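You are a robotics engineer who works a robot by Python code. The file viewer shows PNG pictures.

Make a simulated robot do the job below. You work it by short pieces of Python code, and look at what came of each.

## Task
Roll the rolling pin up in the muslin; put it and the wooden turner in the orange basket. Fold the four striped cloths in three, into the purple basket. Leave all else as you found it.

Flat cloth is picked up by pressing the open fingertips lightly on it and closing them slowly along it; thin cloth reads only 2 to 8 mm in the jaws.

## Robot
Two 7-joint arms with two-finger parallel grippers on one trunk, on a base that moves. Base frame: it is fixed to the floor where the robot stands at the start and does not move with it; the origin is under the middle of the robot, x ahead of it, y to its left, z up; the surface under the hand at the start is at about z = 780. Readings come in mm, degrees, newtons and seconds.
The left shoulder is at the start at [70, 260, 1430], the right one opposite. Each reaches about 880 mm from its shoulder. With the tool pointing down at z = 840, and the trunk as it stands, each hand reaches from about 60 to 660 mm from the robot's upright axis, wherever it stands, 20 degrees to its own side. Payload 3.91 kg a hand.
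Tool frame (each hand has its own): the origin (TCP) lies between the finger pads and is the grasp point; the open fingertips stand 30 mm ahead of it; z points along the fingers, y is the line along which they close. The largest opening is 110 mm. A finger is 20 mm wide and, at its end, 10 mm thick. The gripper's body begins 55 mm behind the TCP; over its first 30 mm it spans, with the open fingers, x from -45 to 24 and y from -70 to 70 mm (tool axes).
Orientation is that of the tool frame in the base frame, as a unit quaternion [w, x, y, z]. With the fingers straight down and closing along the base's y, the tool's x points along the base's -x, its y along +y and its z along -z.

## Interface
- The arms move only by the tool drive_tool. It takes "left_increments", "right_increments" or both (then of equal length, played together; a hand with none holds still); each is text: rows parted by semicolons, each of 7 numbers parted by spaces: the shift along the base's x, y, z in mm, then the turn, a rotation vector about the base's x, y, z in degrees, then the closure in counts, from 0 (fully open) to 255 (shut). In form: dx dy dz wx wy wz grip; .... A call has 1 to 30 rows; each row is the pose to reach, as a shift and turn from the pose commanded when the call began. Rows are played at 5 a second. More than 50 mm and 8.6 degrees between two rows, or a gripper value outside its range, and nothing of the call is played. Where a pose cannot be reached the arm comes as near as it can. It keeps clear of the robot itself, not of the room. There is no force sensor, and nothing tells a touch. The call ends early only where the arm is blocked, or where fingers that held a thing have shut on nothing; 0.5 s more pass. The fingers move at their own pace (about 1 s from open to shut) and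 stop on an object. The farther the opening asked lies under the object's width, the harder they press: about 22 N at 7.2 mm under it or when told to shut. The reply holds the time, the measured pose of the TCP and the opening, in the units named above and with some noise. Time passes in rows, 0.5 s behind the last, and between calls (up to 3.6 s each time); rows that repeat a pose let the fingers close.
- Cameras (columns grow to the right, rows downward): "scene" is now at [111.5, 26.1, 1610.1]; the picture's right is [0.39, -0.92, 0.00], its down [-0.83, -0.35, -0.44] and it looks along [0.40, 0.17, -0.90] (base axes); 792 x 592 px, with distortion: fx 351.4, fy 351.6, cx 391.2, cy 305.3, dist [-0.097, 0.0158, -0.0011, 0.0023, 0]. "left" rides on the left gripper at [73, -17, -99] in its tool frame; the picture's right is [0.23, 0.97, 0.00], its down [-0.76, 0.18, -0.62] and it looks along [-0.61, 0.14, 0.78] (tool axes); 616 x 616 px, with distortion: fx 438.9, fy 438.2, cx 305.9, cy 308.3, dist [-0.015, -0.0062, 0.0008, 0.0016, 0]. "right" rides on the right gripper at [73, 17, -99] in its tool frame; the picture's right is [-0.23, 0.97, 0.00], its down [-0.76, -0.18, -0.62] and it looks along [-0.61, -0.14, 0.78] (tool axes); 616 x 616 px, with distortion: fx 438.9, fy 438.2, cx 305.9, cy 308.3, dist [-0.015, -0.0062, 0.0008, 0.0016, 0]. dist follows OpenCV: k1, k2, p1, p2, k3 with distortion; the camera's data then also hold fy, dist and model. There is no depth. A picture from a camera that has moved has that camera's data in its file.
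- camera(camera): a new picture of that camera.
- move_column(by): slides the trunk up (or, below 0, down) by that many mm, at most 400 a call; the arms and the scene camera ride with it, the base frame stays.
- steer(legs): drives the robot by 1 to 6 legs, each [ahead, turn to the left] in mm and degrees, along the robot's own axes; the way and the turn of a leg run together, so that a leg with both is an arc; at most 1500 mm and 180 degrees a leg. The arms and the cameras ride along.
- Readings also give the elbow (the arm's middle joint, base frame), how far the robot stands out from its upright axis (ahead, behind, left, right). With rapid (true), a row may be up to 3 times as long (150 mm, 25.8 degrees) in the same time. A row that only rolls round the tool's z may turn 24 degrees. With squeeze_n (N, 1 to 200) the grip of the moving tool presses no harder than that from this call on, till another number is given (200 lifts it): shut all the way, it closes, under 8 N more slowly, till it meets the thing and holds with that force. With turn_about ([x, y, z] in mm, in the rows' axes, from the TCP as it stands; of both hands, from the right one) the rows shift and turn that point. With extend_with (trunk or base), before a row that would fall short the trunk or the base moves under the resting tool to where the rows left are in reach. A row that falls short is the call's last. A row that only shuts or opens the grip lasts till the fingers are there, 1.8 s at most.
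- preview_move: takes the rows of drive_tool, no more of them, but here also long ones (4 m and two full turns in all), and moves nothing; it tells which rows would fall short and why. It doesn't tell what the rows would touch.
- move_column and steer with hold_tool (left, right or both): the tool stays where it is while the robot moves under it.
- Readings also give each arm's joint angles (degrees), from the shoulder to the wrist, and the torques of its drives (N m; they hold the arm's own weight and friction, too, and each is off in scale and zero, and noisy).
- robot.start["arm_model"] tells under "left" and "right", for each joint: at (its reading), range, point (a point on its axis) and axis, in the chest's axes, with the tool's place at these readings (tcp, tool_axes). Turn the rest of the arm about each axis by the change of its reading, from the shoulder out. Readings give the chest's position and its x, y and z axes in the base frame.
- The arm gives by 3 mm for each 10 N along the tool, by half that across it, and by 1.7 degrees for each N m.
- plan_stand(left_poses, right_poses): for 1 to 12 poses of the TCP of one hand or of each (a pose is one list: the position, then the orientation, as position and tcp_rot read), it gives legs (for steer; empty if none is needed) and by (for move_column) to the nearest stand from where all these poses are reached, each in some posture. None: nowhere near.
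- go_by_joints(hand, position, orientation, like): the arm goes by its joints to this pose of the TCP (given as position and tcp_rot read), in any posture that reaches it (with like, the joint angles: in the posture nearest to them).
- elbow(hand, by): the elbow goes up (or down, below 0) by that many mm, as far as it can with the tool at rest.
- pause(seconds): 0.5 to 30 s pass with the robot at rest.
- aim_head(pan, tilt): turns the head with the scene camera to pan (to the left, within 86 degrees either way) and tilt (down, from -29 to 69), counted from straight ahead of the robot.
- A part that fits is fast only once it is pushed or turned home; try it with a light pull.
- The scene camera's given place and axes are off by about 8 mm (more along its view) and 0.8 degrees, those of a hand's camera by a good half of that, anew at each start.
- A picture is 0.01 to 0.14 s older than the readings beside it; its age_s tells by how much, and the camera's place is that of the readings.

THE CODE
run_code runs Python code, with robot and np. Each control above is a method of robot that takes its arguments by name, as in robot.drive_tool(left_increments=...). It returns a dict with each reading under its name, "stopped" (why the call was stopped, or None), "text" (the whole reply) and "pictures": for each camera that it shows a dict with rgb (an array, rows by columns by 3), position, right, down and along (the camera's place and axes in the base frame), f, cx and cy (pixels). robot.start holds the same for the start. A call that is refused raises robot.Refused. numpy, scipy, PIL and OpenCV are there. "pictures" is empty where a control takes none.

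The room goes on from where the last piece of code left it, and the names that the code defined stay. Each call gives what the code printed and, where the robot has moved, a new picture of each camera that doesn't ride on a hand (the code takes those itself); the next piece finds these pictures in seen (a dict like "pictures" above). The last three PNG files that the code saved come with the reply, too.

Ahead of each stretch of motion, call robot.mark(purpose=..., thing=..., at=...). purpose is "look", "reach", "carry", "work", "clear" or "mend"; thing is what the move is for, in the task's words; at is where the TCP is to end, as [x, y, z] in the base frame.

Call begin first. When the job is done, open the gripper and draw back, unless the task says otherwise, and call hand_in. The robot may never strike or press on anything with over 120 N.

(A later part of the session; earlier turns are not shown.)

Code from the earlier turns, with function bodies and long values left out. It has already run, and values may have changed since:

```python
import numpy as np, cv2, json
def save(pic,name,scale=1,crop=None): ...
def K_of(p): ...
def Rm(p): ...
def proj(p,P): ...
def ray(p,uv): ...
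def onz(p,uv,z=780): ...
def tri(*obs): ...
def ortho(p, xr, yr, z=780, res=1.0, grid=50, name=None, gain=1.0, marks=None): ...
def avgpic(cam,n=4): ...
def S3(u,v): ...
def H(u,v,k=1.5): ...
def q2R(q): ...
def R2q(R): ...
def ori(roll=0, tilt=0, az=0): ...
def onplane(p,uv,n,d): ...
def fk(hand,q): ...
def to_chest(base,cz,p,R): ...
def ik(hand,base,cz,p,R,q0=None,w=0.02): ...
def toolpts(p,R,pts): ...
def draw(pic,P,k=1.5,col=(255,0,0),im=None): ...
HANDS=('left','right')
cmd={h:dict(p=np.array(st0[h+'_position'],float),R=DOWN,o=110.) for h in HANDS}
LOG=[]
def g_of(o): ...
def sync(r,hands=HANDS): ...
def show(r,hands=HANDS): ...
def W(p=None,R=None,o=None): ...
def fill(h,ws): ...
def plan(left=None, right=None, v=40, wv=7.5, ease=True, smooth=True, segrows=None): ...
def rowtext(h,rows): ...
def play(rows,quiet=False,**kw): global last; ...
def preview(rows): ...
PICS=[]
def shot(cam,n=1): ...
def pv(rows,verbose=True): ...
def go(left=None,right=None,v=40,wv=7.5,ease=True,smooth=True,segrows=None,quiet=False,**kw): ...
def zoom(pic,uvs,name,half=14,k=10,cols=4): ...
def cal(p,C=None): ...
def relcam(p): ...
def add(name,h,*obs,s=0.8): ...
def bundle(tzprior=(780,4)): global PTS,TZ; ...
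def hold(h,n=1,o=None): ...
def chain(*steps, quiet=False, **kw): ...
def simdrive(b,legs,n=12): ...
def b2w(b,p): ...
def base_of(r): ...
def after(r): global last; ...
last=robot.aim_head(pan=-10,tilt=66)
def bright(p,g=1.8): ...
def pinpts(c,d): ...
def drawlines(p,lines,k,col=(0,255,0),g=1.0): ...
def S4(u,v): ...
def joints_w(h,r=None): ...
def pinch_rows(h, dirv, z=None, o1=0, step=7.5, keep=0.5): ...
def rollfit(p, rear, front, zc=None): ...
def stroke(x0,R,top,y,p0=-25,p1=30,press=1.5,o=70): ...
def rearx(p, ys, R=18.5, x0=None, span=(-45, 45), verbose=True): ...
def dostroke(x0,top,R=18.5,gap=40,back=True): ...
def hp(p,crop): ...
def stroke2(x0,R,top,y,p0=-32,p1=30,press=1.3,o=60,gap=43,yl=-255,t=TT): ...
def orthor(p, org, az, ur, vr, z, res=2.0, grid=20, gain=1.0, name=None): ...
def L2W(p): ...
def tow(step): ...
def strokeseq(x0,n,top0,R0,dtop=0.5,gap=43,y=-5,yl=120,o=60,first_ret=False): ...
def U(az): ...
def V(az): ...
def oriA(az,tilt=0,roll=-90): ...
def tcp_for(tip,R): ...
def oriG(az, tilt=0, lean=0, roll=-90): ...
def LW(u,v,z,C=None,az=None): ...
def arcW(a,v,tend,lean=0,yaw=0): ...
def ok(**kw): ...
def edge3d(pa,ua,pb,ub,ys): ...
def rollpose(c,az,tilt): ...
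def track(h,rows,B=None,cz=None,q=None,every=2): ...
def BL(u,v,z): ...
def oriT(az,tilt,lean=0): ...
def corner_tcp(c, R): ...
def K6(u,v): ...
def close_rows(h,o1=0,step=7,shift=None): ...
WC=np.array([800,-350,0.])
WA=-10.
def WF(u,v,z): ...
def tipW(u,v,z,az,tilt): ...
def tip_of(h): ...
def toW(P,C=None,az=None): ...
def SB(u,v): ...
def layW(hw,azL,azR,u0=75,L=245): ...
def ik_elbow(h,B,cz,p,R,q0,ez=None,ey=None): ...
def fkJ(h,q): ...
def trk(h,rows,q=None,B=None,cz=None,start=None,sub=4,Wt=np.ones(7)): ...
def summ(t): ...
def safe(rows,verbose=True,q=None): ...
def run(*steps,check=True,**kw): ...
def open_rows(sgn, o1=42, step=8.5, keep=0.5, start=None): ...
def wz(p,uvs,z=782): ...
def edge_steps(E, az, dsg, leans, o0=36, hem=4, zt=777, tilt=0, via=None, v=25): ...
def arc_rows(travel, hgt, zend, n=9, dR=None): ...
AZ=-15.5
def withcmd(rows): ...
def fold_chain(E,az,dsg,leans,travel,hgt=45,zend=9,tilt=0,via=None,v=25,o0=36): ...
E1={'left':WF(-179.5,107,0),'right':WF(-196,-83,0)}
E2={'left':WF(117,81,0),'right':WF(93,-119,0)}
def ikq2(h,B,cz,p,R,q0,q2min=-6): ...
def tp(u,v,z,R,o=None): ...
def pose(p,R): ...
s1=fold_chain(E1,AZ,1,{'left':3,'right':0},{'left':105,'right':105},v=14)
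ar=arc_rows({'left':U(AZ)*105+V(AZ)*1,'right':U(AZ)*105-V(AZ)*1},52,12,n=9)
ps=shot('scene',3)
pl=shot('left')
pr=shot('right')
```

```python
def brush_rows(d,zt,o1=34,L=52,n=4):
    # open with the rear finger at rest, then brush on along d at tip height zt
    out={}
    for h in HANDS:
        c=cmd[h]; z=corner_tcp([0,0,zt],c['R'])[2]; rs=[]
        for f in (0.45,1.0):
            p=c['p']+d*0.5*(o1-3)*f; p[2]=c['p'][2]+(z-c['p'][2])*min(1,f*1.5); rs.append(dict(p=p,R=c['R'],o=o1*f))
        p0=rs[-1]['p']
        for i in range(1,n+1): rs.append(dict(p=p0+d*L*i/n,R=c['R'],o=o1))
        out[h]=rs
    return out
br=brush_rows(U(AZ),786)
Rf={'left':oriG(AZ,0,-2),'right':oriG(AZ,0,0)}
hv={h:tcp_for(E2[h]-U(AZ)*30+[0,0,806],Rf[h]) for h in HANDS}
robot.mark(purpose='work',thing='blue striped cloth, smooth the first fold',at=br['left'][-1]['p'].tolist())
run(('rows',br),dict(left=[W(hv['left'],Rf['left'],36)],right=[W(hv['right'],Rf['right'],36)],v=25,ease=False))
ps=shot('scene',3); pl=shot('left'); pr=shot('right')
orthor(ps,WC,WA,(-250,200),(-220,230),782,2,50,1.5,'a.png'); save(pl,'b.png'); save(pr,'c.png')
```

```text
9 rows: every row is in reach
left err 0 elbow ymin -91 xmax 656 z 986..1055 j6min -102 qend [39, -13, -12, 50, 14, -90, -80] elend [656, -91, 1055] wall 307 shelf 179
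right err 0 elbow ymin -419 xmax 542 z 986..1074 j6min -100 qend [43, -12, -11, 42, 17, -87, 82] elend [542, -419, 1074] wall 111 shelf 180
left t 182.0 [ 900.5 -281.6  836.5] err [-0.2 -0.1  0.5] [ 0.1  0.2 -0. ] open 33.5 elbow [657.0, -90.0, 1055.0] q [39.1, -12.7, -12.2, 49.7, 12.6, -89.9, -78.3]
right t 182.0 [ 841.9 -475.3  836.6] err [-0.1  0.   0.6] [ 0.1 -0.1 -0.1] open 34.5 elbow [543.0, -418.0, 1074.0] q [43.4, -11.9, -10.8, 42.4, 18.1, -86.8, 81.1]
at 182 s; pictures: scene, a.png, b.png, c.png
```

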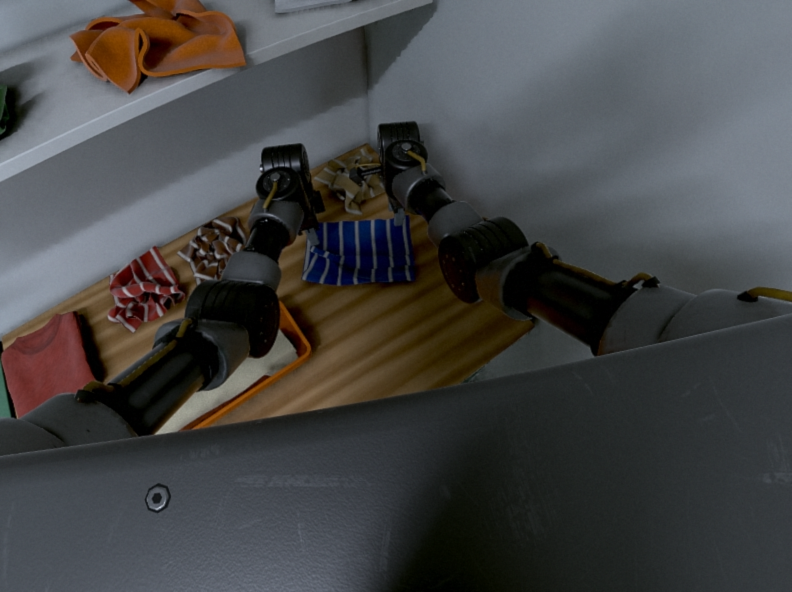

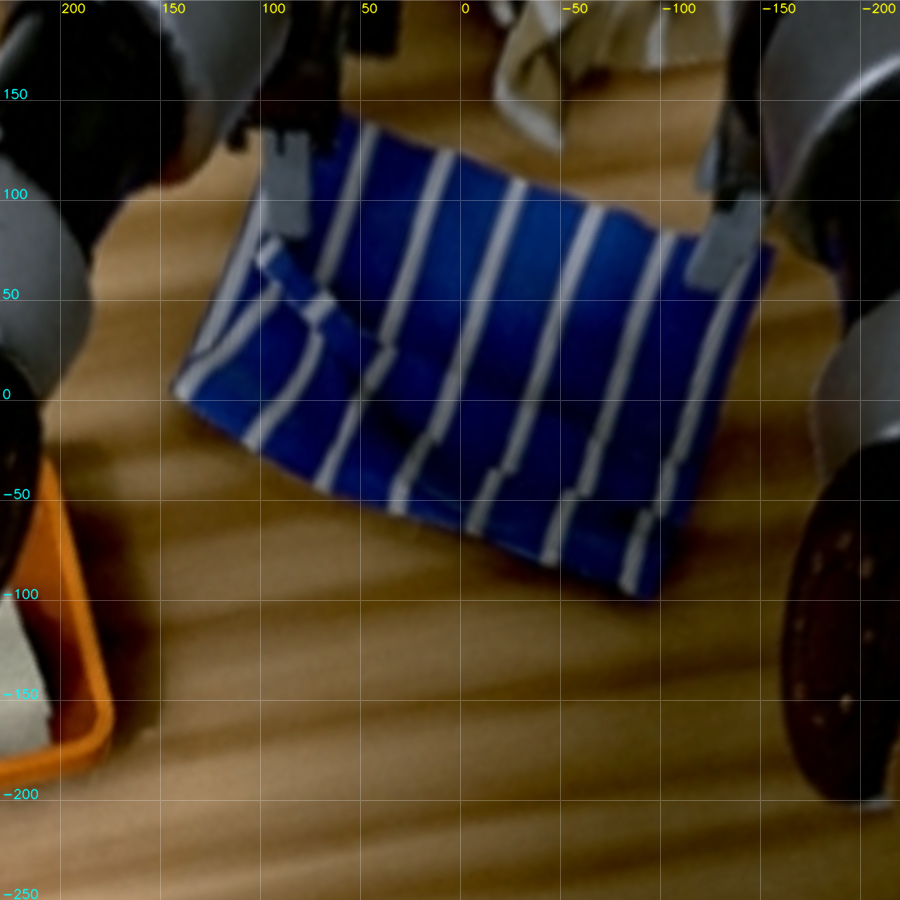

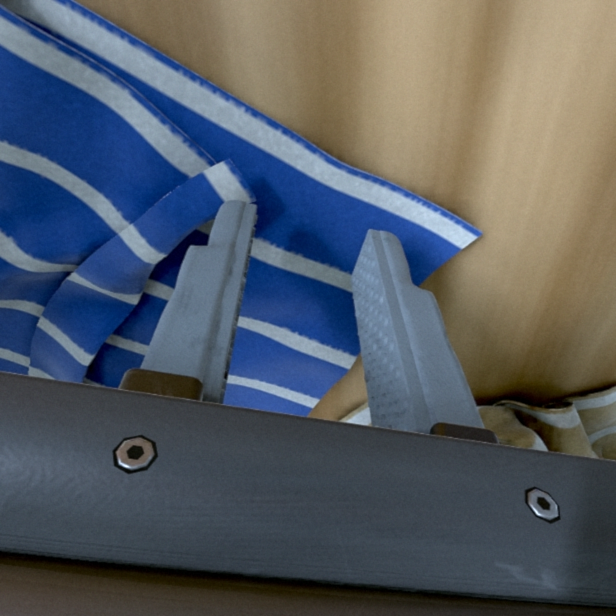

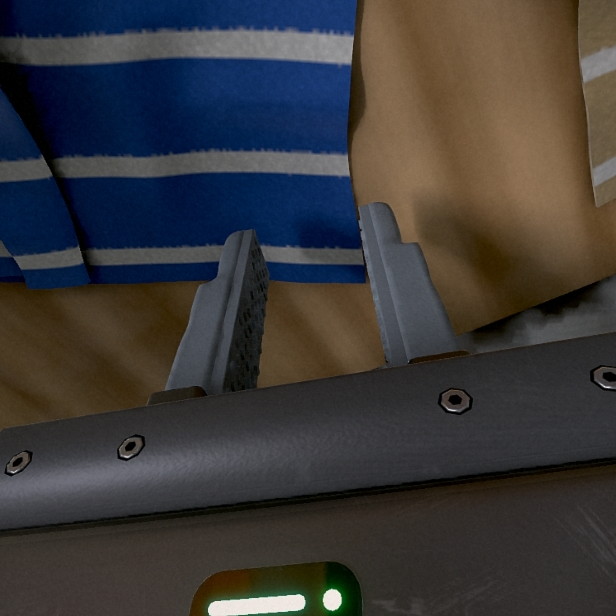

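```python
import re
seenl=[]
for t in LOG:
    m=re.search(r'robot x, y, heading: (\[.*?\])',t); s=re.search(r'stands out: (\[.*?\])',t); tt=re.search(r't: ([\d.]+)',t)
    if m and (not seenl or seenl[-1]!=m.group(1)): seenl.append(m.group(1)); print(tt.group(1),m.group(1),s.group(1), t[:120].replace('\n',' ') if not t.startswith('t:') else '')
print([ (i,p['cam'],np.round(p['position']).tolist(),np.round(p['along'],2).tolist()) for i,p in enumerate(PICS) if p['cam']=='scene'][:25])
print({k:v for k,v in robot.start.items() if k not in ('pictures','arm_model','text')})
save(bright(robot.start['pictures']['scene'],1.6),'a.png',1.5)
```

```text
2.9 [1.7, -3.8, -0.0] [580.0, 280.0, 390.0, 320.0] 
14.6 [-1.9, 1.2, -26.7] [550.0, 280.0, 320.0, 340.0] 
18.8 [211.8, -97.7, -12.5] [550.0, 280.0, 320.0, 330.0] 
25.8 [235.4, -103.6, -24.5] [520.0, 280.0, 320.0, 340.0] 
60.9 [279.8, -118.2, -13.4] [530.0, 280.0, 330.0, 380.0] 
175.1 [286.7, -125.5, -22.4] [470.0, 280.0, 350.0, 350.0] 
177.4 [286.6, -125.5, -22.3] [480.0, 280.0, 330.0, 330.0] 
179.6 [286.7, -125.5, -22.3] [580.0, 280.0, 320.0, 320.0] 
182.0 [286.6, -125.5, -22.3] [700.0, 280.0, 330.0, 330.0] 
[(2, 'scene', [112.0, 26.0, 1610.0], [0.4, 0.17, -0.9]), (5, 'scene', [112.0, 26.0, 1610.0], [0.4, 0.17, -0.9]), (6, 'scene', [96.0, -61.0, 1608.0], [0.33, -0.24, -0.91]), (9, 'scene', [320.0, -132.0, 1608.0], [0.38, -0.16, -0.91]), (13, 'scene', [319.0, -132.0, 1608.0], [0.38, -0.16, -0.91]), (16, 'scene', [320.0, -132.0, 1608.0], [0.38, -0.16, -0.91]), (20, 'scene', [333.0, -162.0, 1607.0], [0.34, -0.23, -0.91]), (27, 'scene', [333.0, -162.0, 1608.0], [0.34, -0.23, -0.91]), (29, 'scene', [333.0, -162.0, 1608.0], [0.34, -0.23, -0.91]), (33, 'scene', [332.0, -162.0, 1608.0], [0.34, -0.23, -0.91]), (44, 'scene', [333.0, -162.0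, 1609.0], [0.34, -0.23, -0.91]), (47, 'scene', [386.0, -157.0, 1499.0], [0.37, -0.16, -0.91]), (52, 'scene', [386.0, -157.0, 1498.0], [0.37, -0.16, -0.91]), (55, 'scene', [386.0, -157.0, 1498.0], [0.37, -0.16, -0.91]), (58, 'scene', [386.0, -157.0, 1498.0], [0.37, -0.16, -0.91]), (62, 'scene', [385.0, -158.0, 1499.0], [0.37, -0.16, -0.91]), (64, 'scene', [386.0, -157.0, 1499.0], [0.37, -0.16, -0.91]), (67, 'scene', [386.0, -157.0, 1499.0], [0.37, -0.16, -0.91]), (73, 'scene', [386.0, -156.0, 1499.0], [0.37, -0.16, -0.91]), (76, 'scene', [385.0, -157.0, 1500.0], [0.37, -0.16, -0.91]), (80, 'scene', [386.0, -157.0, 1499.0], [0.37, -0.16, -0.91]), (81, 'scene', [386.0, -157.0, 1499.0], [0.37, -0.16, -0.91]), (83, 'scene', [385.0, -157.0, 1499.0], [0.37, -0.16, -0.91]), (85, 'scene', [386.0, -157.0, 1500.0], [0.37, -0.16, -0.91]), (90, 'scene', [385.0, -156.0, 1499.0], [0.37, -0.16, -0.91])]
{'stopped': None, 't': 0.0, 'left_position': [537.4, 323.0, 927.2], 'left_tcp_rot': [0.0, 0.0, 1.0, 0.0], 'left_opening': 110.0, 'left_joint angles': [20.4, 2.7, 7.2, 80.9, -0.1, -101.4, -7.6], 'left_joint torques': [22.51, 2.17, 1.02, 5.81, 0.0, 0.11, -0.16], 'left_elbow': [230.0, 282.0, 1087.0], 'right_position': [523.7, -116.0, 962.8], 'right_tcp_rot': [-0.001, 0.001, 1.0, 0.0], 'right_opening': 110.0, 'right_joint angles': [21.1, -6.8, -15.6, 85.0, -1.9, -107.3, 18.9], 'right_joint torques': [14.81, -3.41, -0.05, 7.41, 0.27, 0.08, 0.21], 'right_elbow': [233.0, -207.0, 1091.0], 'trunk travel left (down, up)': [-940.0, 0.0], 'robot x, y, heading': [1.7, -3.8, -0.0], 'stands out': [580.0, 280.0, 390.0, 320.0], 'chest position': [0.2, 0.1, 1429.9], 'chest axes': [[1.0, 0.0, -0.0002], [0.0, 1.0, -0.0001], [0.0002, 0.0001, 1.0]], 'head pan, tilt': [23.0, 64.0]}
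at 182 s; pictures: a.png
```

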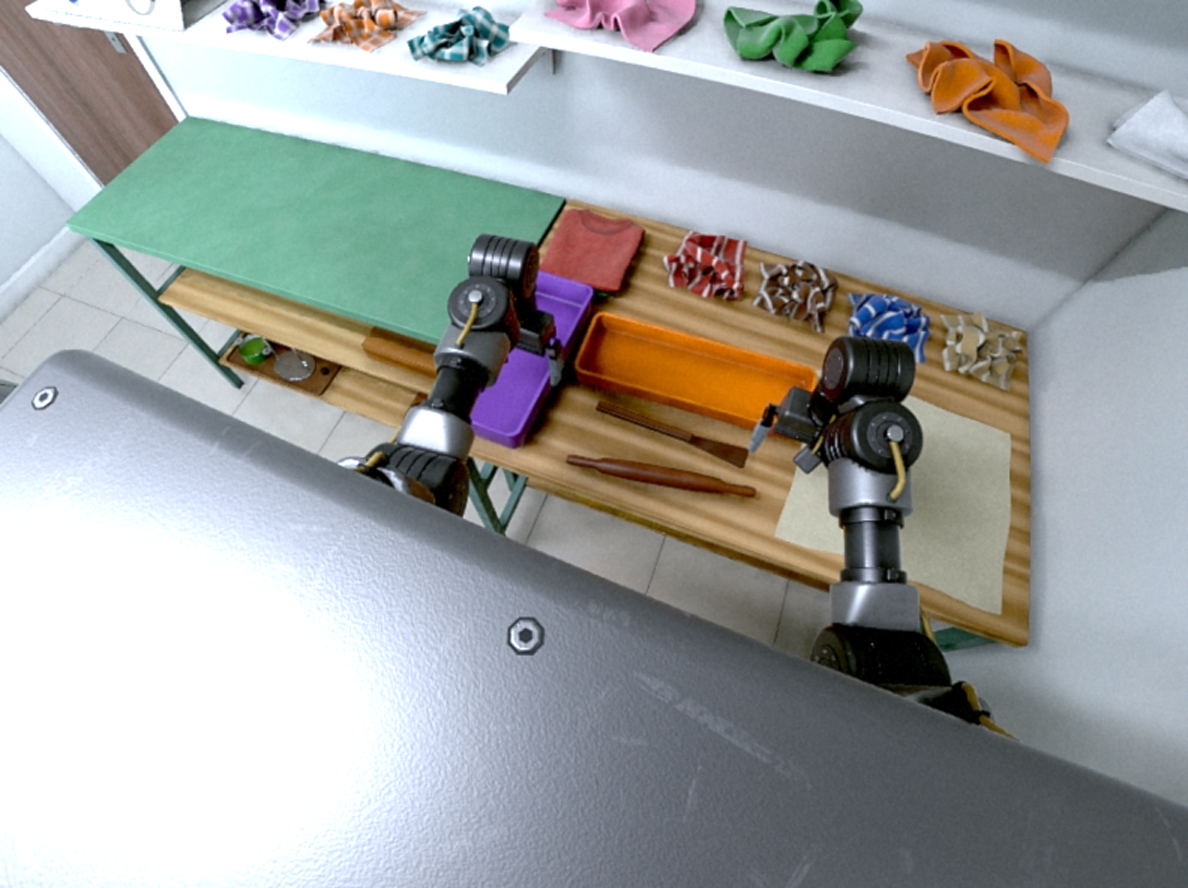

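```python
print('L',wz(pl,[(482,236),(425,283),(340,163),(232,160),(255,203),(310,414)]))
print('R',wz(pr,[(366,282),(350,150),(358,5),(90,285),(25,287)]))
b,cz=base_of(last); A2=-22.5
for czz in (1321,1430):
  for u in (-190,-150,-110,-70):
    s=''
    for tl in (30,45,60,75):
        R=oriG(A2,tl,0); r_=[]
        for h,v in (('left',95),('right',-95)):
            p=tcp_for(WF(u,-5,1055)+V(A2)*v,R); q,e,el=ikq2(h,b,czz,p,R,[0,0,-10,120,0,-70,-80 if h=='left' else 80],-8); r_.append((e,q[[0,3,5]].tolist()))
        s+=' | %d %s'%(tl,r_)
    print(czz,u,s)
```

```text
L [[153.0, 82.0], [138.0, 57.0], [95.0, 102.0], [59.0, 98.0], [68.0, 83.0], [104.0, -37.0]]
R [[76.0, -158.0], [85.0, -99.0], [98.0, -58.0], [-40.0, -120.0], [-68.0, -111.0]]
1321 -190  | 30 [(82, [2, 141, -112]), (86, [1, 141, -112])] | 45 [(58, [4, 141, -112]), (83, [35, 141, -112])] | 60 [(58, [-15, 141, -24]), (77, [-19, 141, -31])] | 75 [(6, [-12, 137, -13]), (40, [-35, 141, -21])]
1321 -150  | 30 [(73, [7, 136, -112]), (65, [4, 141, -112])] | 45 [(41, [6, 141, -112]), (51, [27, 141, -112])] | 60 [(59, [-8, 138, -32]), (58, [-7, 141, -39])] | 75 [(6, [-6, 135, -20]), (24, [-24, 141, -29])]
1321 -110  | 30 [(62, [24, 130, -112]), (38, [79, 141, -112])] | 45 [(28, [12, 136, -112]), (19, [10, 141, -112])] | 60 [(56, [-1, 134, -40]), (42, [-2, 141, -47])] | 75 [(3, [-1, 132, -27]), (4, [-14, 141, -37])]
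1321 -70  | 30 [(49, [26, 125, -112]), (47, [20, 131, -112])] | 45 [(13, [36, 130, -112]), (0, [13, 137, -112])] | 60 [(50, [5, 130, -46]), (37, [3, 137, -52])] | 75 [(0, [4, 129, -33]), (0, [-6, 136, -40])]
1430 -190  | 30 [(21, [24, 130, -112]), (8, [10, 141, -111])] | 45 [(19, [0, 132, -112]), (26, [-5, 141, -100])] | 60 [(0, [-14, 126, -26]), (0, [-32, 139, -39])] | 75 [(0, [-29, 119, -7]), (0, [-40, 131, -15])]
1430 -150  | 30 [(8, [23, 127, -112]), (0, [1, 137, -109])] | 45 [(0, [21, 128, -112]), (3, [-5, 140, -97])] | 60 [(0, [-9, 124, -32]), (0, [-23, 135, -42])] | 75 [(0, [-23, 118, -12]), (0, [-32, 128, -19])]
1430 -110  | 30 [(0, [17, 123, -111]), (0, [7, 130, -108])] | 45 [(0, [26, 125, -106]), (6, [1, 134, -98])] | 60 [(0, [-4, 121, -37]), (0, [-15, 131, -45])] | 75 [(0, [-17, 116, -16]), (0, [-25, 124, -22])]
1430 -70  | 30 [(0, [20, 118, -107]), (0, [13, 124, -106])] | 45 [(0, [31, 121, -100]), (0, [30, 127, -95])] | 60 [(0, [0, 117, -42]), (0, [-9, 125, -47])] | 75 [(0, [-12, 113, -20]), (0, [-18, 120, -24])]
at 182 s; pictures: none, as the robot has not moved
```

```python
O3=np.array([708.,-335.]); A3=-17.
def F3(s,v,z): return LW(s,v,z,O3,A3)
def t3(s,v,z,R,o=None): return W(tcp_for(F3(s,v,z),R),R,o)
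Em={'left':WF(138,52,0),'right':WF(80,-130,0)}
stp=edge_steps(Em,-27.5,-1,{'left':-4,'right':0},hem=10,v=16)
print([toW(stp[1][1][h][-1]['p'],O3,A3).round() for h in HANDS])
peel=dict(left=[t3(150,88,822,oriG(-25,5,-3)),t3(35,95,945,oriG(A3,25,0))],right=[t3(118,-100,822,oriG(-25,5,0)),t3(35,-95,945,oriG(A3,25,0))],v=32)
rw=chain(*stp,peel,dry=True); safe(rw)
qe={h:trk(h,rw[h])[-1]['q'] for h in HANDS}
sv={h:dict(cmd[h]) for h in HANDS}
for h in HANDS: cmd[h]=dict(p=rw[h][-1]['p']+[0,0,109],R=rw[h][-1]['R'],o=0)
def relay():
    pts=[(-85,1056,32),(-100,1046,32),(-92,1020,31),(20,912,24),(120,812,15),(152,787,12)]
    return dict(left=[t3(s,95,z,oriG(A3,t,0)) for s,z,t in pts],right=[t3(s,-95,z,oriG(A3,t,0)) for s,z,t in pts],v=30)
r2=plan(**relay())
for h in HANDS:
    cmd[h]=sv[h]; t=trk(h,r2[h],q=qe[h],cz=1430); print(h,summ(t),np.round([x['q'][1] for x in t]))
```

```text
[array([180.,  91., 808.]), array([144., -99., 807.])]
21 rows: every row is in reach
left err 0 elbow ymin -122 xmax 713 z 987..1143 j6min -112 qend [27, 7, -52, 115, 13, -112, -45] elend [639, 40, 993] wall 288 shelf 137
right err 0 elbow ymin -512 xmax 541 z 984..1072 j6min -109 qend [23, 13, -44, 118, 31, -109, 101] elend [388, -512, 986] wall 89 shelf 181
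left err 23 elbow ymin -75 xmax 654 z 1075..1151 j6min -114 qend [37, -9, -29, 30, -6, -57, -50] elend [652, -75, 1151] [ 8.  8. 12. 16. 17. 17. 16. 17. 16. 15. 13. 10.  7.  4.  1. -2. -4. -7.
 -9.]
right err 0 elbow ymin -593 xmax 512 z 1058..1151 j6min -109 qend [37, -10, -12, 29, 4, -55, 96] elend [512, -420, 1151] [ 14.  19.  23.  26.  29.  31.  30.  28.  23.  17.  11.   6.   2.  -1.
  -3.  -5.  -7.  -9. -10.]
at 182 s; pictures: scene
```

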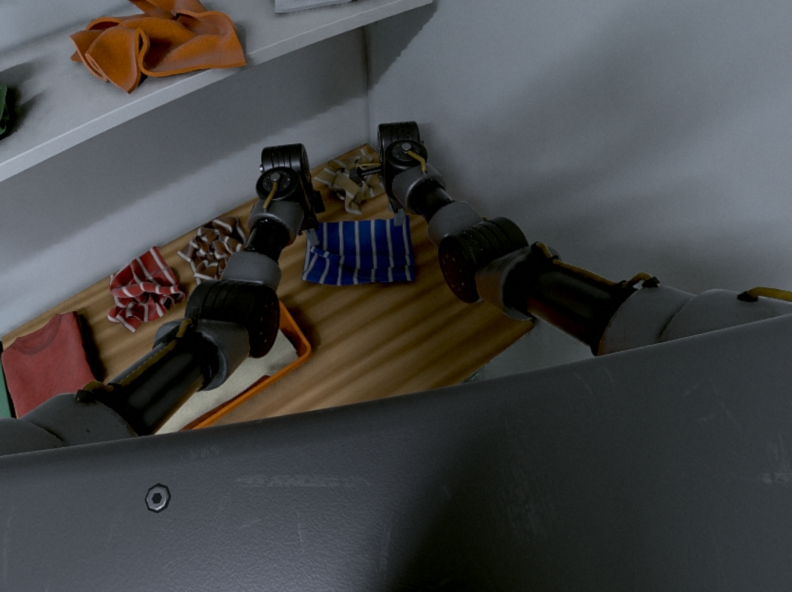

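```python
def variant(lR,lL,tl,show=True):
    peel=dict(left=[t3(150,88,822,oriG(-25,6,-3)),t3(45,95,942,oriG(A3,tl-5,lL*0.7))],right=[t3(118,-100,822,oriG(-25,6,lR*0.3)),t3(45,-95,942,oriG(A3,tl-5,lR*0.8))],v=32)
    rw=chain(*stp,peel,dry=True) if show else None
    sv={h:dict(cmd[h]) for h in HANDS}
    try:
        for h in HANDS: cmd[h]=dict(stp[1][1][h][-1])
        r1=plan(**peel); t1={h:trk(h,stp[1][1][h]+r1[h]) for h in HANDS}
        for h in HANDS: cmd[h]=dict(p=r1[h][-1]['p']+[0,0,109],R=r1[h][-1]['R'],o=0)
        pts=[(-85,1052,tl,1),(-100,1042,tl,1),(-92,1020,tl-1,1),(20,912,tl-8,.7),(120,812,15,.3),(152,787,12,.2)]
        rel=dict(left=[t3(s,95,z,oriG(A3,t,lL*k)) for s,z,t,k in pts],right=[t3(s,-95,z,oriG(A3,t,lR*k)) for s,z,t,k in pts],v=30)
        r2=plan(**rel); t2={h:trk(h,r2[h],q=t1[h][-1]['q'],cz=1430) for h in HANDS}
    finally:
        for h in HANDS: cmd[h]=sv[h]
    return peel,rel,t1,t2
for lR,lL,tl in ((6,-10,35),(10,-15,35),(14,-20,35),(10,-20,42),(14,-25,42)):
    peel,rel,t1,t2=variant(lR,lL,tl,False); print(lR,lL,tl)
    for h in HANDS: print('  ',h,summ(t1[h]+t2[h]),'q2min %.0f'%min(x['q'][1] for x in t1[h][6:]+t2[h]))
```

```text
6 -10 35
   left err 0 elbow ymin -117 xmax 699 z 976..1150 j6min -107 qend [37, -8, -30, 31, -13, -56, -44] elend [658, -65, 1150] q2min -12
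   right err 0 elbow ymin -571 xmax 537 z 968..1151 j6min -101 qend [37, -11, -8, 29, 7, -55, 91] elend [512, -416, 1151] q2min -11
10 -15 35
   left err 0 elbow ymin -117 xmax 699 z 968..1150 j6min -100 qend [38, -7, -31, 31, -16, -55, -41] elend [661, -61, 1150] q2min -12
   right err 0 elbow ymin -492 xmax 537 z 960..1160 j6min -101 qend [38, -14, 3, 27, 18, -51, 74] elend [522, -403, 1160] q2min -15
14 -20 35
   left err 0 elbow ymin -117 xmax 699 z 959..1153 j6min -98 qend [39, -6, -34, 31, -20, -52, -35] elend [668, -57, 1153] q2min -12
   right err 0 elbow ymin -416 xmax 537 z 957..1170 j6min -101 qend [40, -16, 11, 24, 23, -48, 64] elend [531, -400, 1170] q2min -22
10 -20 42
   left err 0 elbow ymin -122 xmax 798 z 963..1284 j6min -95 qend [56, -13, -129, 14, -38, 10, 53] elend [681, -122, 1212] q2min -13
   right err 17 elbow ymin -506 xmax 537 z 952..1154 j6min -98 qend [37, -12, -2, 29, 12, -54, 82] elend [515, -409, 1154] q2min -18
14 -25 42
   left err 32 elbow ymin -117 xmax 806 z 952..1332 j6min -94 qend [60, -10, -140, 26, -32, 11, 66] elend [705, -109, 1226] q2min -12
   right err 95 elbow ymin -414 xmax 537 z 952..1153 j6min -97 qend [37, -12, -2, 29, 11, -54, 82] elend [514, -411, 1153] q2min -19
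at 182 s; pictures: none, as the robot has not moved
```

```python
peel,rel,t1,t2=variant(12,-12,35,False)
robot.mark(purpose='mend',thing='blue striped cloth',at=stp[1][1]['left'][-1]['p'].tolist())
r=run(*stp)
assert min(r['left_opening'],r['right_opening'])>1.0
robot.mark(purpose='mend',thing='blue striped cloth',at=(peel['left'][-1]['p']+[0,0,109]).tolist())
run(peel)
after(robot.move_column(by=108))
ps=shot('scene',2); pl=shot('left'); pr=shot('right'); save(bright(ps,1.5),'a.png',2,(150,80,600,420)); save(pl,'b.png'); save(pr,'c.png')
rw=chain(rel,dry=True); safe(rw)
```

```text
12 rows: every row is in reach
left err 0 elbow ymin -122 xmax 713 z 1064..1143 j6min -88 qend [45, -14, -7, 33, 4, -79, -84] elend [677, -105, 1083] wall 288 shelf 164
right err 0 elbow ymin -418 xmax 541 z 1052..1072 j6min -87 qend [39, -12, -12, 46, 25, -85, 87] elend [522, -410, 1052] wall 108 shelf 181
left t 184.5 [ 907.5 -301.5  811.9] err [ 1.1 -1.2  4.3] [-0.3 -0.2 -0. ] open 2.3 elbow [680.0, -101.0, 1083.0] q [45.0, -13.2, -7.7, 34.0, -1.8, -79.5, -78.5]
right t 184.5 [ 818.5 -471.2  811.1] err [1.8 0.2 4.1] [ 0.1 -0.4  0.2] open 2.5 elbow [523.0, -409.0, 1052.0] q [38.7, -12.0, -11.5, 46.1, 25.1, -85.6, 86.2]
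8 rows: every row is in reach
left err 0 elbow ymin -92 xmax 662 z 968..1062 j6min -101 qend [18, 6, -41, 118, 4, -101, -49] elend [591, 54, 969] wall 300 shelf 142
right err 0 elbow ymin -424 xmax 507 z 958..1038 j6min -101 qend [12, 0, -24, 119, 30, -100, 79] elend [360, -422, 958] wall 117 shelf 193
left t 186.6 [ 766.4 -248.8  967.8] err [ 0.5 -0.   0.1] [ 0.1  0.3 -0. ] open 2.3 elbow [589.0, 52.0, 967.9] q [17.9, 5.4, -39.8, 117.8, 3.0, -101.3, -48.4]
right t 186.6 [ 707.8 -439.8  967.6] err [ 0.1 -0.3 -0. ] [0.1 0.1 0. ] open 2.3 elbow [360.0, -419.0, 957.0] q [12.0, -0.3, -22.6, 119.2, 28.0, -100.2, 79.2]
None base [ 290.9 -123.7  -22.4] 1428.8 [286.6, -125.5, -22.3] out [530.0, 280.0, 360.0, 320.0]
left t 188.6 [ 765.5 -248.7 1074.3] err [0. 0. 0.] [0. 0. 0.] open 2.3 elbow [590.0, 54.0, 1076.0] q [17.9, 5.8, -40.2, 117.9, 2.7, -100.7, -47.6]
right t 188.6 [ 707.8 -439.3 1074.5] err [0. 0. 0.] [0. 0. 0.] open 2.3 elbow [360.0, -419.0, 1065.0] q [12.0, -0.3, -22.8, 119.0, 28.2, -100.0, 79.2]
19 rows: left hand would fall short: row 4, 5, 6 (row 4: the arm would meet the robot's body; short by 9.0 mm and 0.0 degrees; another posture of the arm reaches the last pose; with extend_with the robot looks for a place from which the rows are in reach)
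right hand would fall short: row 10, 11, 12, 13, 14, 15, 16, 17, 18, 19 (row 10: the arm would meet the robot's body; short by 10.0 mm and 0.0 degrees; another posture of the arm reaches the last pose; with extend_with the robot looks for a place from which the rows are in reach)
left err 0 elbow ymin -61 xmax 668 z 1072..1153 j6min -104 qend [39, -6, -35, 30, -19, -54, -34] elend [668, -61, 1153] wall 320 shelf 175
right err 0 elbow ymin -434 xmax 528 z 1051..1164 j6min -100 qend [39, -16, 9, 26, 23, -50, 66] elend [528, -398, 1164] wall 123 shelf 216
at 190 s; pictures: scene, a.png, b.png, c.png
```

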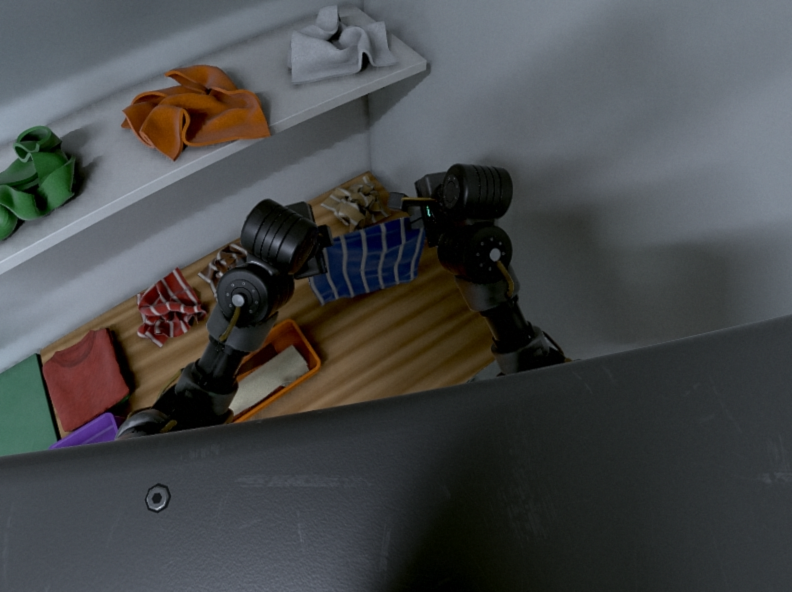

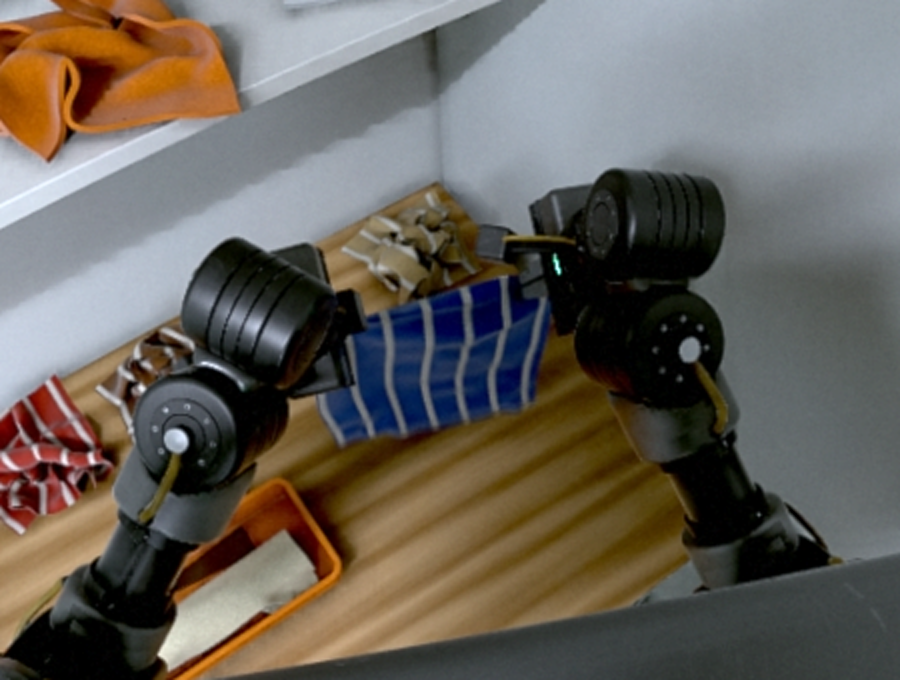

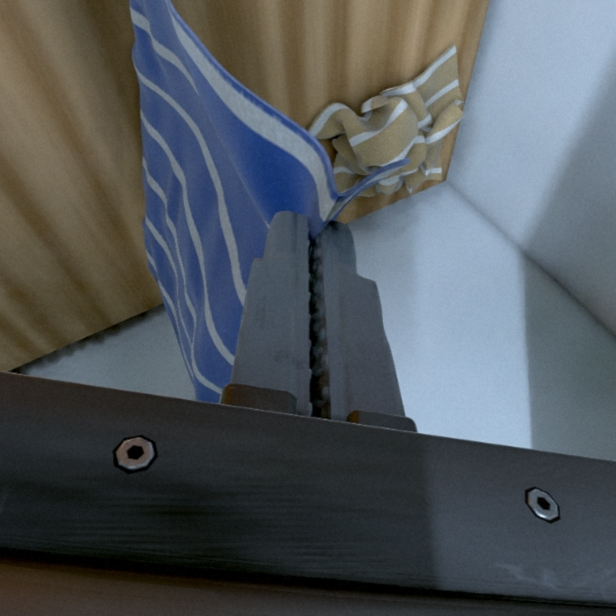

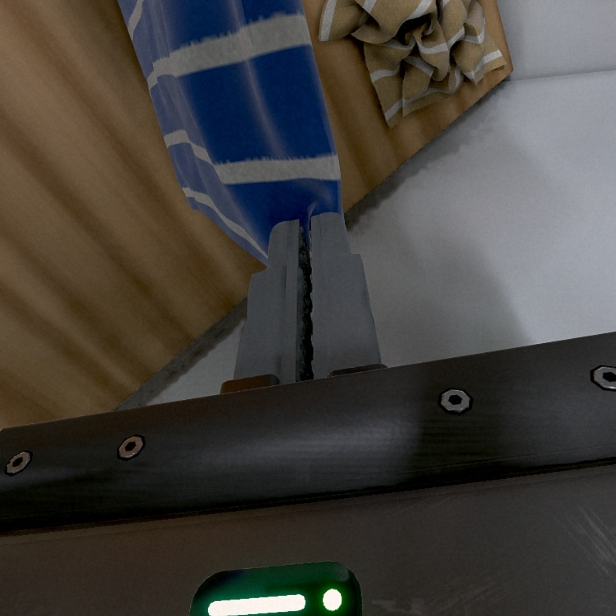

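```python
def relay_h(h,s0,tl,ln,lnEnd=0):
    v=95 if h=='left' else -95
    pts=[(s0+12,1050,tl,1),(s0,1042,tl,1),(s0+8,1020,tl-1,1),(s0+120,912,tl-8,.5),(s0+220,812,15,.1),(s0+252,787,12,0)]
    return [t3(s,v,z,oriG(A3,t,lnEnd+(ln-lnEnd)*k)) for s,z,t,k in pts]
res={}
for h,lns in (('left',(-20,-12,-5,2)),('right',(12,9,6))):
  for s0 in (-100,-80):
    for tl in (28,35,42):
        for ln in lns:
            rw=plan(**{h:relay_h(h,s0,tl,ln)},v=30); o=pv(rw,False); t=trk(h,rw[h])
            if o: print(h,s0,tl,ln,summ(t))
```

```text
left -100 28 -20 err 0 elbow ymin -82 xmax 641 z 1050..1146 j6min -101 qend [36, -12, -23, 31, 3, -58, -62] elend [641, -82, 1146]
left -100 28 -12 err 0 elbow ymin -75 xmax 649 z 1058..1148 j6min -107 qend [37, -10, -28, 31, -5, -58, -52] elend [649, -75, 1148]
left -100 35 -20 err 0 elbow ymin -71 xmax 671 z 1067..1161 j6min -100 qend [41, -7, -38, 27, -19, -54, -32] elend [671, -71, 1161]
left -100 42 -20 err 28 elbow ymin -137 xmax 776 z 1073..1232 j6min -100 qend [55, -16, -123, 11, -43, 4, 44] elend [665, -137, 1208]
left -100 42 -12 err 0 elbow ymin -106 xmax 701 z 1076..1202 j6min -106 qend [49, -10, -58, 12, -33, -37, -9] elend [688, -106, 1202]
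left -80 28 -20 err 31 elbow ymin -122 xmax 681 z 1050..1210 j6min -101 qend [48, -15, -22, 8, -1, -44, -58] elend [681, -122, 1210]
right -100 28 12 err 0 elbow ymin -436 xmax 519 z 1049..1155 j6min -104 qend [37, -13, -3, 28, 16, -53, 81] elend [519, -404, 1155]
right -100 28 9 err 0 elbow ymin -464 xmax 515 z 1051..1152 j6min -104 qend [37, -12, -6, 29, 12, -54, 86] elend [515, -408, 1152]
right -100 28 6 err 0 elbow ymin -492 xmax 512 z 1052..1149 j6min -105 qend [37, -11, -9, 30, 9, -55, 91] elend [512, -413, 1149]
right -100 35 12 err 0 elbow ymin -433 xmax 524 z 1050..1160 j6min -100 qend [38, -14, 1, 26, 20, -51, 75] elend [524, -399, 1160]
right -100 35 9 err 0 elbow ymin -482 xmax 512 z 1049..1150 j6min -100 qend [37, -11, -9, 30, 9, -55, 90] elend [512, -413, 1150]
right -100 35 6 err 0 elbow ymin -523 xmax 508 z 1052..1148 j6min -100 qend [37, -8, -16, 30, -1, -56, 103] elend [508, -427, 1148]
right -100 42 12 err 4 elbow ymin -647 xmax 544 z 1051..1190 j6min -99 qend [47, -4, -45, 17, -30, -41, 147] elend [544, -455, 1190]
at 190 s; pictures: scene
```

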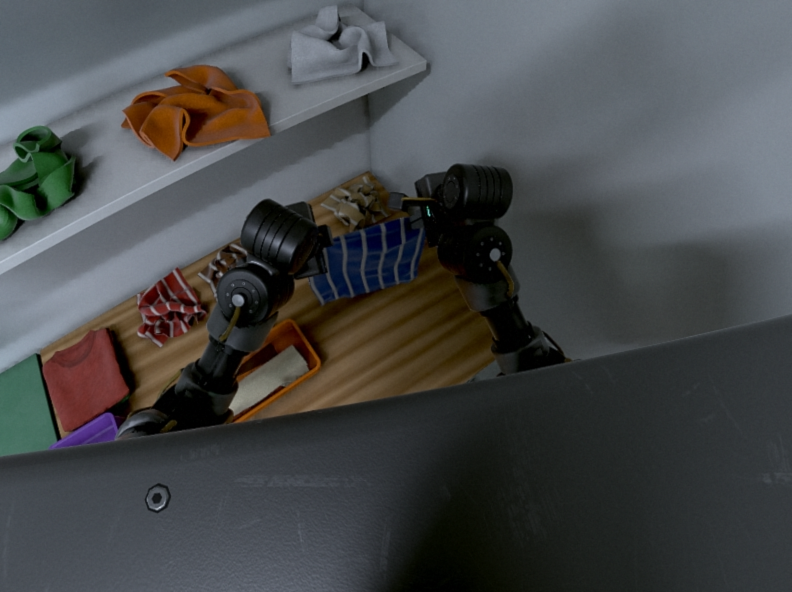

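```python
for uv in ((321,302),(365,295),(415,282)):
    print(toW(onplane(cal(ps),np.array([uv],float),F3(45,0,900),U(A3)),O3,A3).round())
rel=dict(left=relay_h('left',-100,28,-16),right=relay_h('right',-100,28,11),v=30)
rw=chain(rel,dry=True); print(safe(rw))
```

```text
[[ 1460.   392. -2001.]
 [ 1460.   392. -2001.]
 [ 1460.   392. -2001.]]
[[ 1424.  -112. -2032.]
 [ 1424.  -112. -2032.]
 [ 1424.  -112. -2032.]]
[[ 1503.  -746. -2184.]
 [ 1503.  -746. -2184.]
 [ 1503.  -746. -2184.]]
19 rows: every row is in reach
left err 0 elbow ymin -77 xmax 646 z 1054..1147 j6min -103 qend [36, -10, -26, 31, -2, -58, -55] elend [646, -77, 1147] wall 312 shelf 181
right err 0 elbow ymin -445 xmax 517 z 1050..1154 j6min -104 qend [37, -13, -4, 28, 15, -54, 82] elend [517, -405, 1154] wall 132 shelf 219
True
at 190 s; pictures: scene
```

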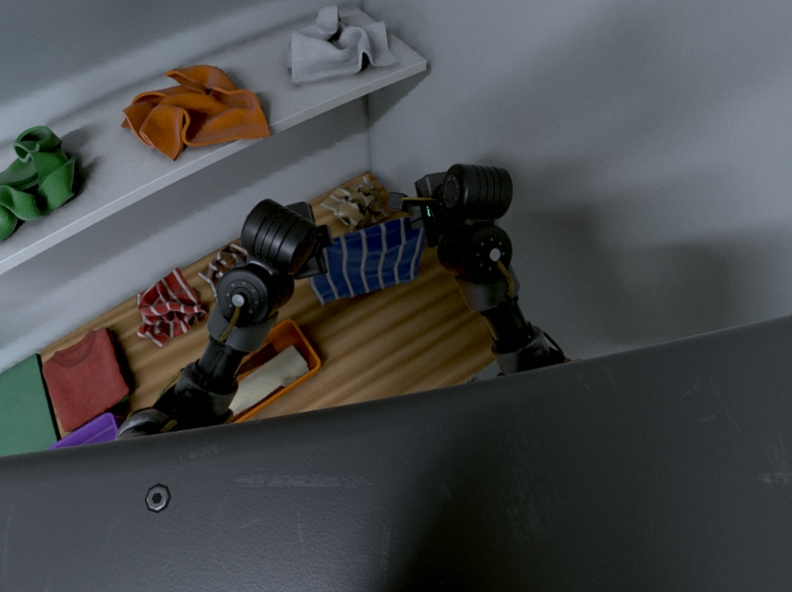

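```python
for uv in ((321,302),(365,295),(415,282)):
    print(toW(onplane(cal(ps),np.array([uv],float),U(A3),F3(45,0,900)@U(A3)),O3,A3).round(), toW(onz(cal(ps),np.array([uv],float),790),O3,A3).round())
print(tri((cal(ps),np.array([[416,281.]])),(cal(pr),np.array([[186,200.]]))))
print(toW(tri((cal(ps),np.array([[416,281.]])),(cal(pr),np.array([[186,200.]])))[0],O3,A3))
```

```text
[[ 45. 130. 817.]] [[ 59. 132. 790.]]
[[ 45.  19. 795.]] [[ 47.  19. 790.]]
[[  45. -114.  797.]] [[  48. -115.  790.]]
(array([ 726. , -467. ,  779.1]), [0.2, 0.2])
[  55.80655063 -120.9695371   779.1       ]
at 190 s; pictures: none, as the robot has not moved
```

```python
def relay_h(h,s0,tl,ln,lnEnd=0):
    v=95 if h=='left' else -95
    pts=[(s0+25,1059,tl,1),(s0,1056,tl,1),(s0+4,1034,tl-1,1),(s0+120,920,tl-8,.5),(s0+222,818,15,.1),(s0+254,788,12,0)]
    return [t3(s,v,z,oriG(A3,t,lnEnd+(ln-lnEnd)*k)) for s,z,t,k in pts]
rel=dict(left=relay_h('left',-103,28,-17),right=relay_h('right',-103,28,11),v=30)
robot.mark(purpose='mend',thing='blue striped cloth, lay flat',at=rel['left'][-1]['p'].tolist())
run(rel)
ps=shot('scene',2); pl=shot('left'); pr=shot('right')
orthor(ps,O3,A3,(-180,260),(-220,230),782,2,50,1.5,'a.png'); save(pl,'b.png'); save(pr,'c.png')
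```

```text
19 rows: every row is in reach
left err 0 elbow ymin -76 xmax 644 z 1053..1144 j6min -103 qend [36, -10, -26, 32, -1, -58, -56] elend [644, -76, 1144] wall 312 shelf 176
right err 0 elbow ymin -449 xmax 514 z 1050..1150 j6min -106 qend [36, -13, -5, 30, 14, -55, 83] elend [514, -405, 1150] wall 132 shelf 216
left t 195.0 [ 874.6 -286.   818.4] err [0.4 0.5 1.1] [ 0.   0.3 -0.1] open 2.3 elbow [643.0, -75.0, 1144.0] q [35.5, -10.3, -25.2, 32.7, -1.0, -58.9, -56.9]
right t 195.0 [ 819.  -468.2  818.7] err [ 0.3 -0.   1.4] [ 0.  -0.2  0.2] open 2.3 elbow [508.0, -410.0, 1146.0] q [35.6, -11.3, -8.3, 31.8, 10.2, -56.2, 88.1]
at 195 s; pictures: scene, a.png, b.png, c.png
```

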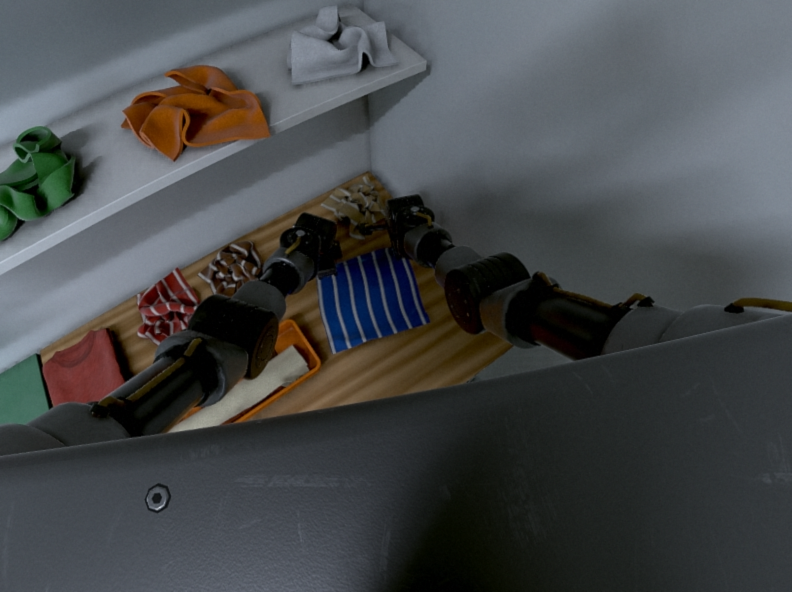

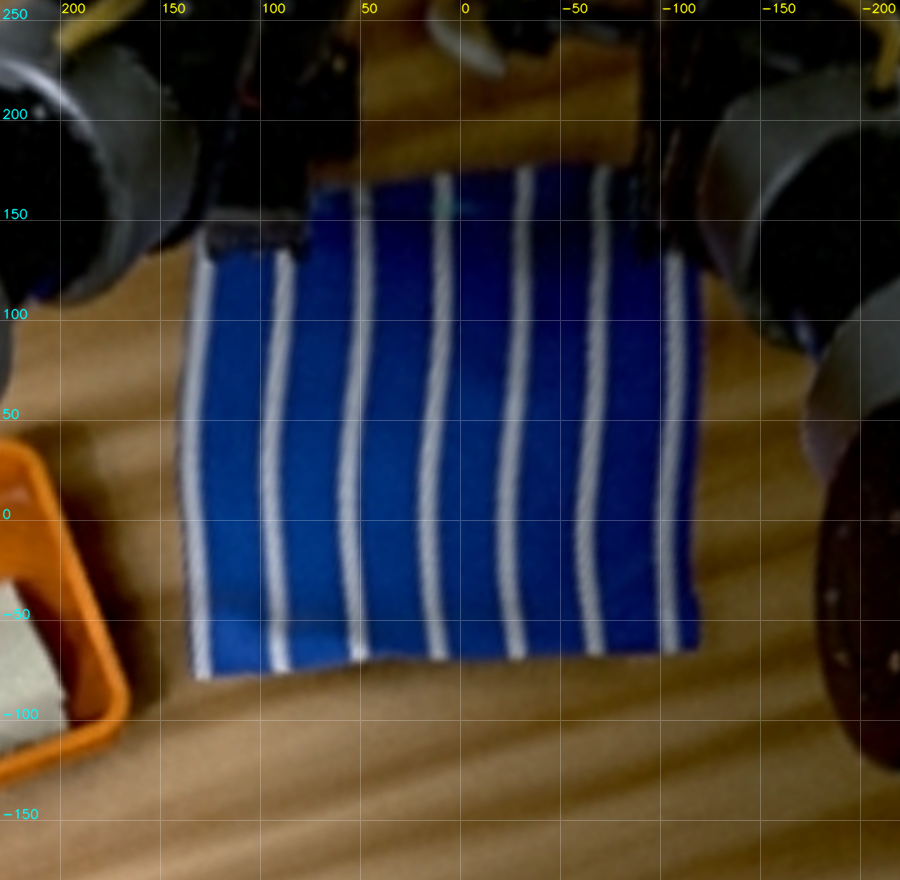

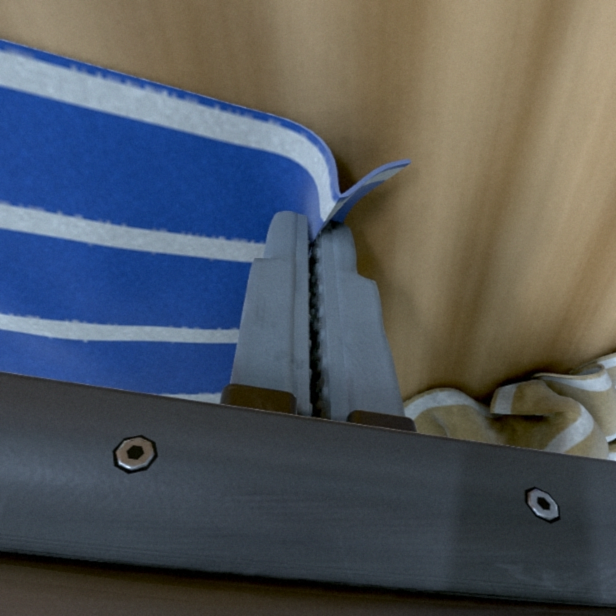

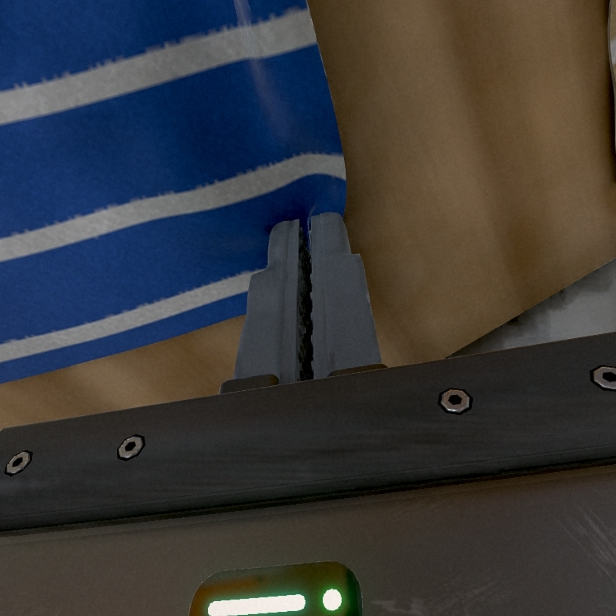

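```python
R6=oriG(A3,5,0); R0=oriG(A3,0,0)
dn={h:dict(p=tcp_for(F3(152,v,781.5),R6),R=R6,o=0) for h,v in (('left',95),('right',-95))}
op=open_rows({h:U(A3) for h in HANDS},38,step=9.6,start=dn)
back=dict(left=[t3(165,95,806,R6),t3(90,103,818,oriG(A3,2,-3)),t3(12,110,815,oriG(A3,0,-4),36)],right=[t3(165,-95,806,R6),t3(90,-93,818,oriG(A3,2,0)),t3(12,-91,815,R0,36)],v=35)
st=[dict(left=[W(dn['left']['p'],R6)],right=[W(dn['right']['p'],R6)],v=8,wv=5,ease=False),('rows',op),back]
rw=chain(*st,dry=True); print(safe(rw))
```

```text
13 rows: left hand would fall short: row 2, 3, 4, 5, 6, 7 (row 2: the arm is stretched; short by 3.0 mm and 3.0 degrees; another posture of the arm reaches the last pose; with extend_with the robot looks for a place from which the rows are in reach)
right hand would fall short: row 2, 3, 4, 5, 6, 7 (row 2: the arm is stretched; short by 4.0 mm and 3.0 degrees; another posture of the arm reaches the last pose; with extend_with the robot looks for a place from which the rows are in reach)
left err 105 elbow ymin -142 xmax 701 z 1174..1245 j6min -57 qend [53, -14, -87, 5, -61, -10, 21] elend [675, -135, 1216] wall 273 shelf 83
right err 90 elbow ymin -473 xmax 583 z 1189..1243 j6min -60 qend [51, -9, -52, 3, -51, -38, 161] elend [565, -432, 1212] wall 66 shelf 138
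False
at 195 s; pictures: scene
```

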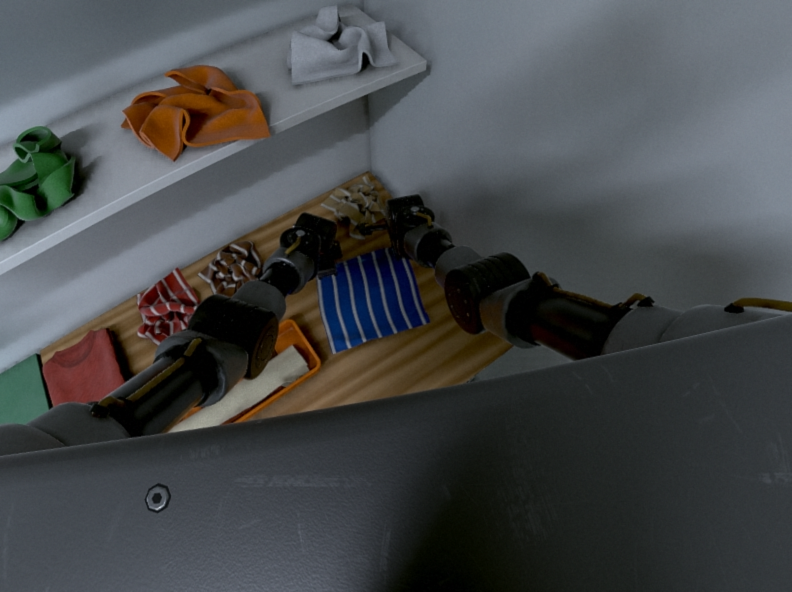

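```python
R14=oriG(A3,15,0)
rel_=dict(left=[t3(158,95,790,R14,20),t3(163,95,800,R14,36)],right=[t3(158,-95,790,R14,20),t3(163,-95,800,R14,36)],v=10,ease=False,segrows=[2,1])
back=dict(left=[t3(150,97,822,R14),t3(85,104,824,oriG(A3,7,-3)),t3(12,110,815,oriG(A3,0,-4),36)],right=[t3(150,-95,822,R14),t3(85,-93,824,oriG(A3,7,0)),t3(12,-91,815,R0,36)],v=35)
robot.mark(purpose='reach',thing='blue striped cloth, one-third line',at=back['left'][-1]['p'].tolist())
run(rel_,back)
ps=shot('scene',3); pl=shot('left'); pr=shot('right')
orthor(ps,O3,A3,(-180,260),(-220,230),782,2,50,1.5,'a.png'); save(pl,'b.png'); save(pr,'c.png')
```

```text
9 rows: every row is in reach
left err 0 elbow ymin -73 xmax 641 z 1070..1141 j6min -87 qend [12, -8, -18, 75, -6, -87, -60] elend [532, -7, 1070] wall 312 shelf 173
right err 0 elbow ymin -409 xmax 506 z 1074..1144 j6min -88 qend [15, -6, -20, 73, 21, -88, 85] elend [390, -391, 1074] wall 132 shelf 196
left t 197.3 [ 752.3 -231.7  845.9] err [ 0.1 -0.4  1. ] [-0.1  0.2 -0.1] open 36.1 elbow [532.0, -7.0, 1070.0] q [12.3, -7.7, -17.3, 75.1, -7.9, -87.6, -58.2]
right t 197.3 [ 692.5 -425.3  846.1] err [-0.4  0.2  1.1] [-0.2 -0.3  0.3] open 35.6 elbow [389.0, -390.0, 1074.0] q [14.6, -6.2, -20.9, 73.0, 23.4, -88.4, 82.6]
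at 197 s; pictures: scene, a.png, b.png, c.png
```

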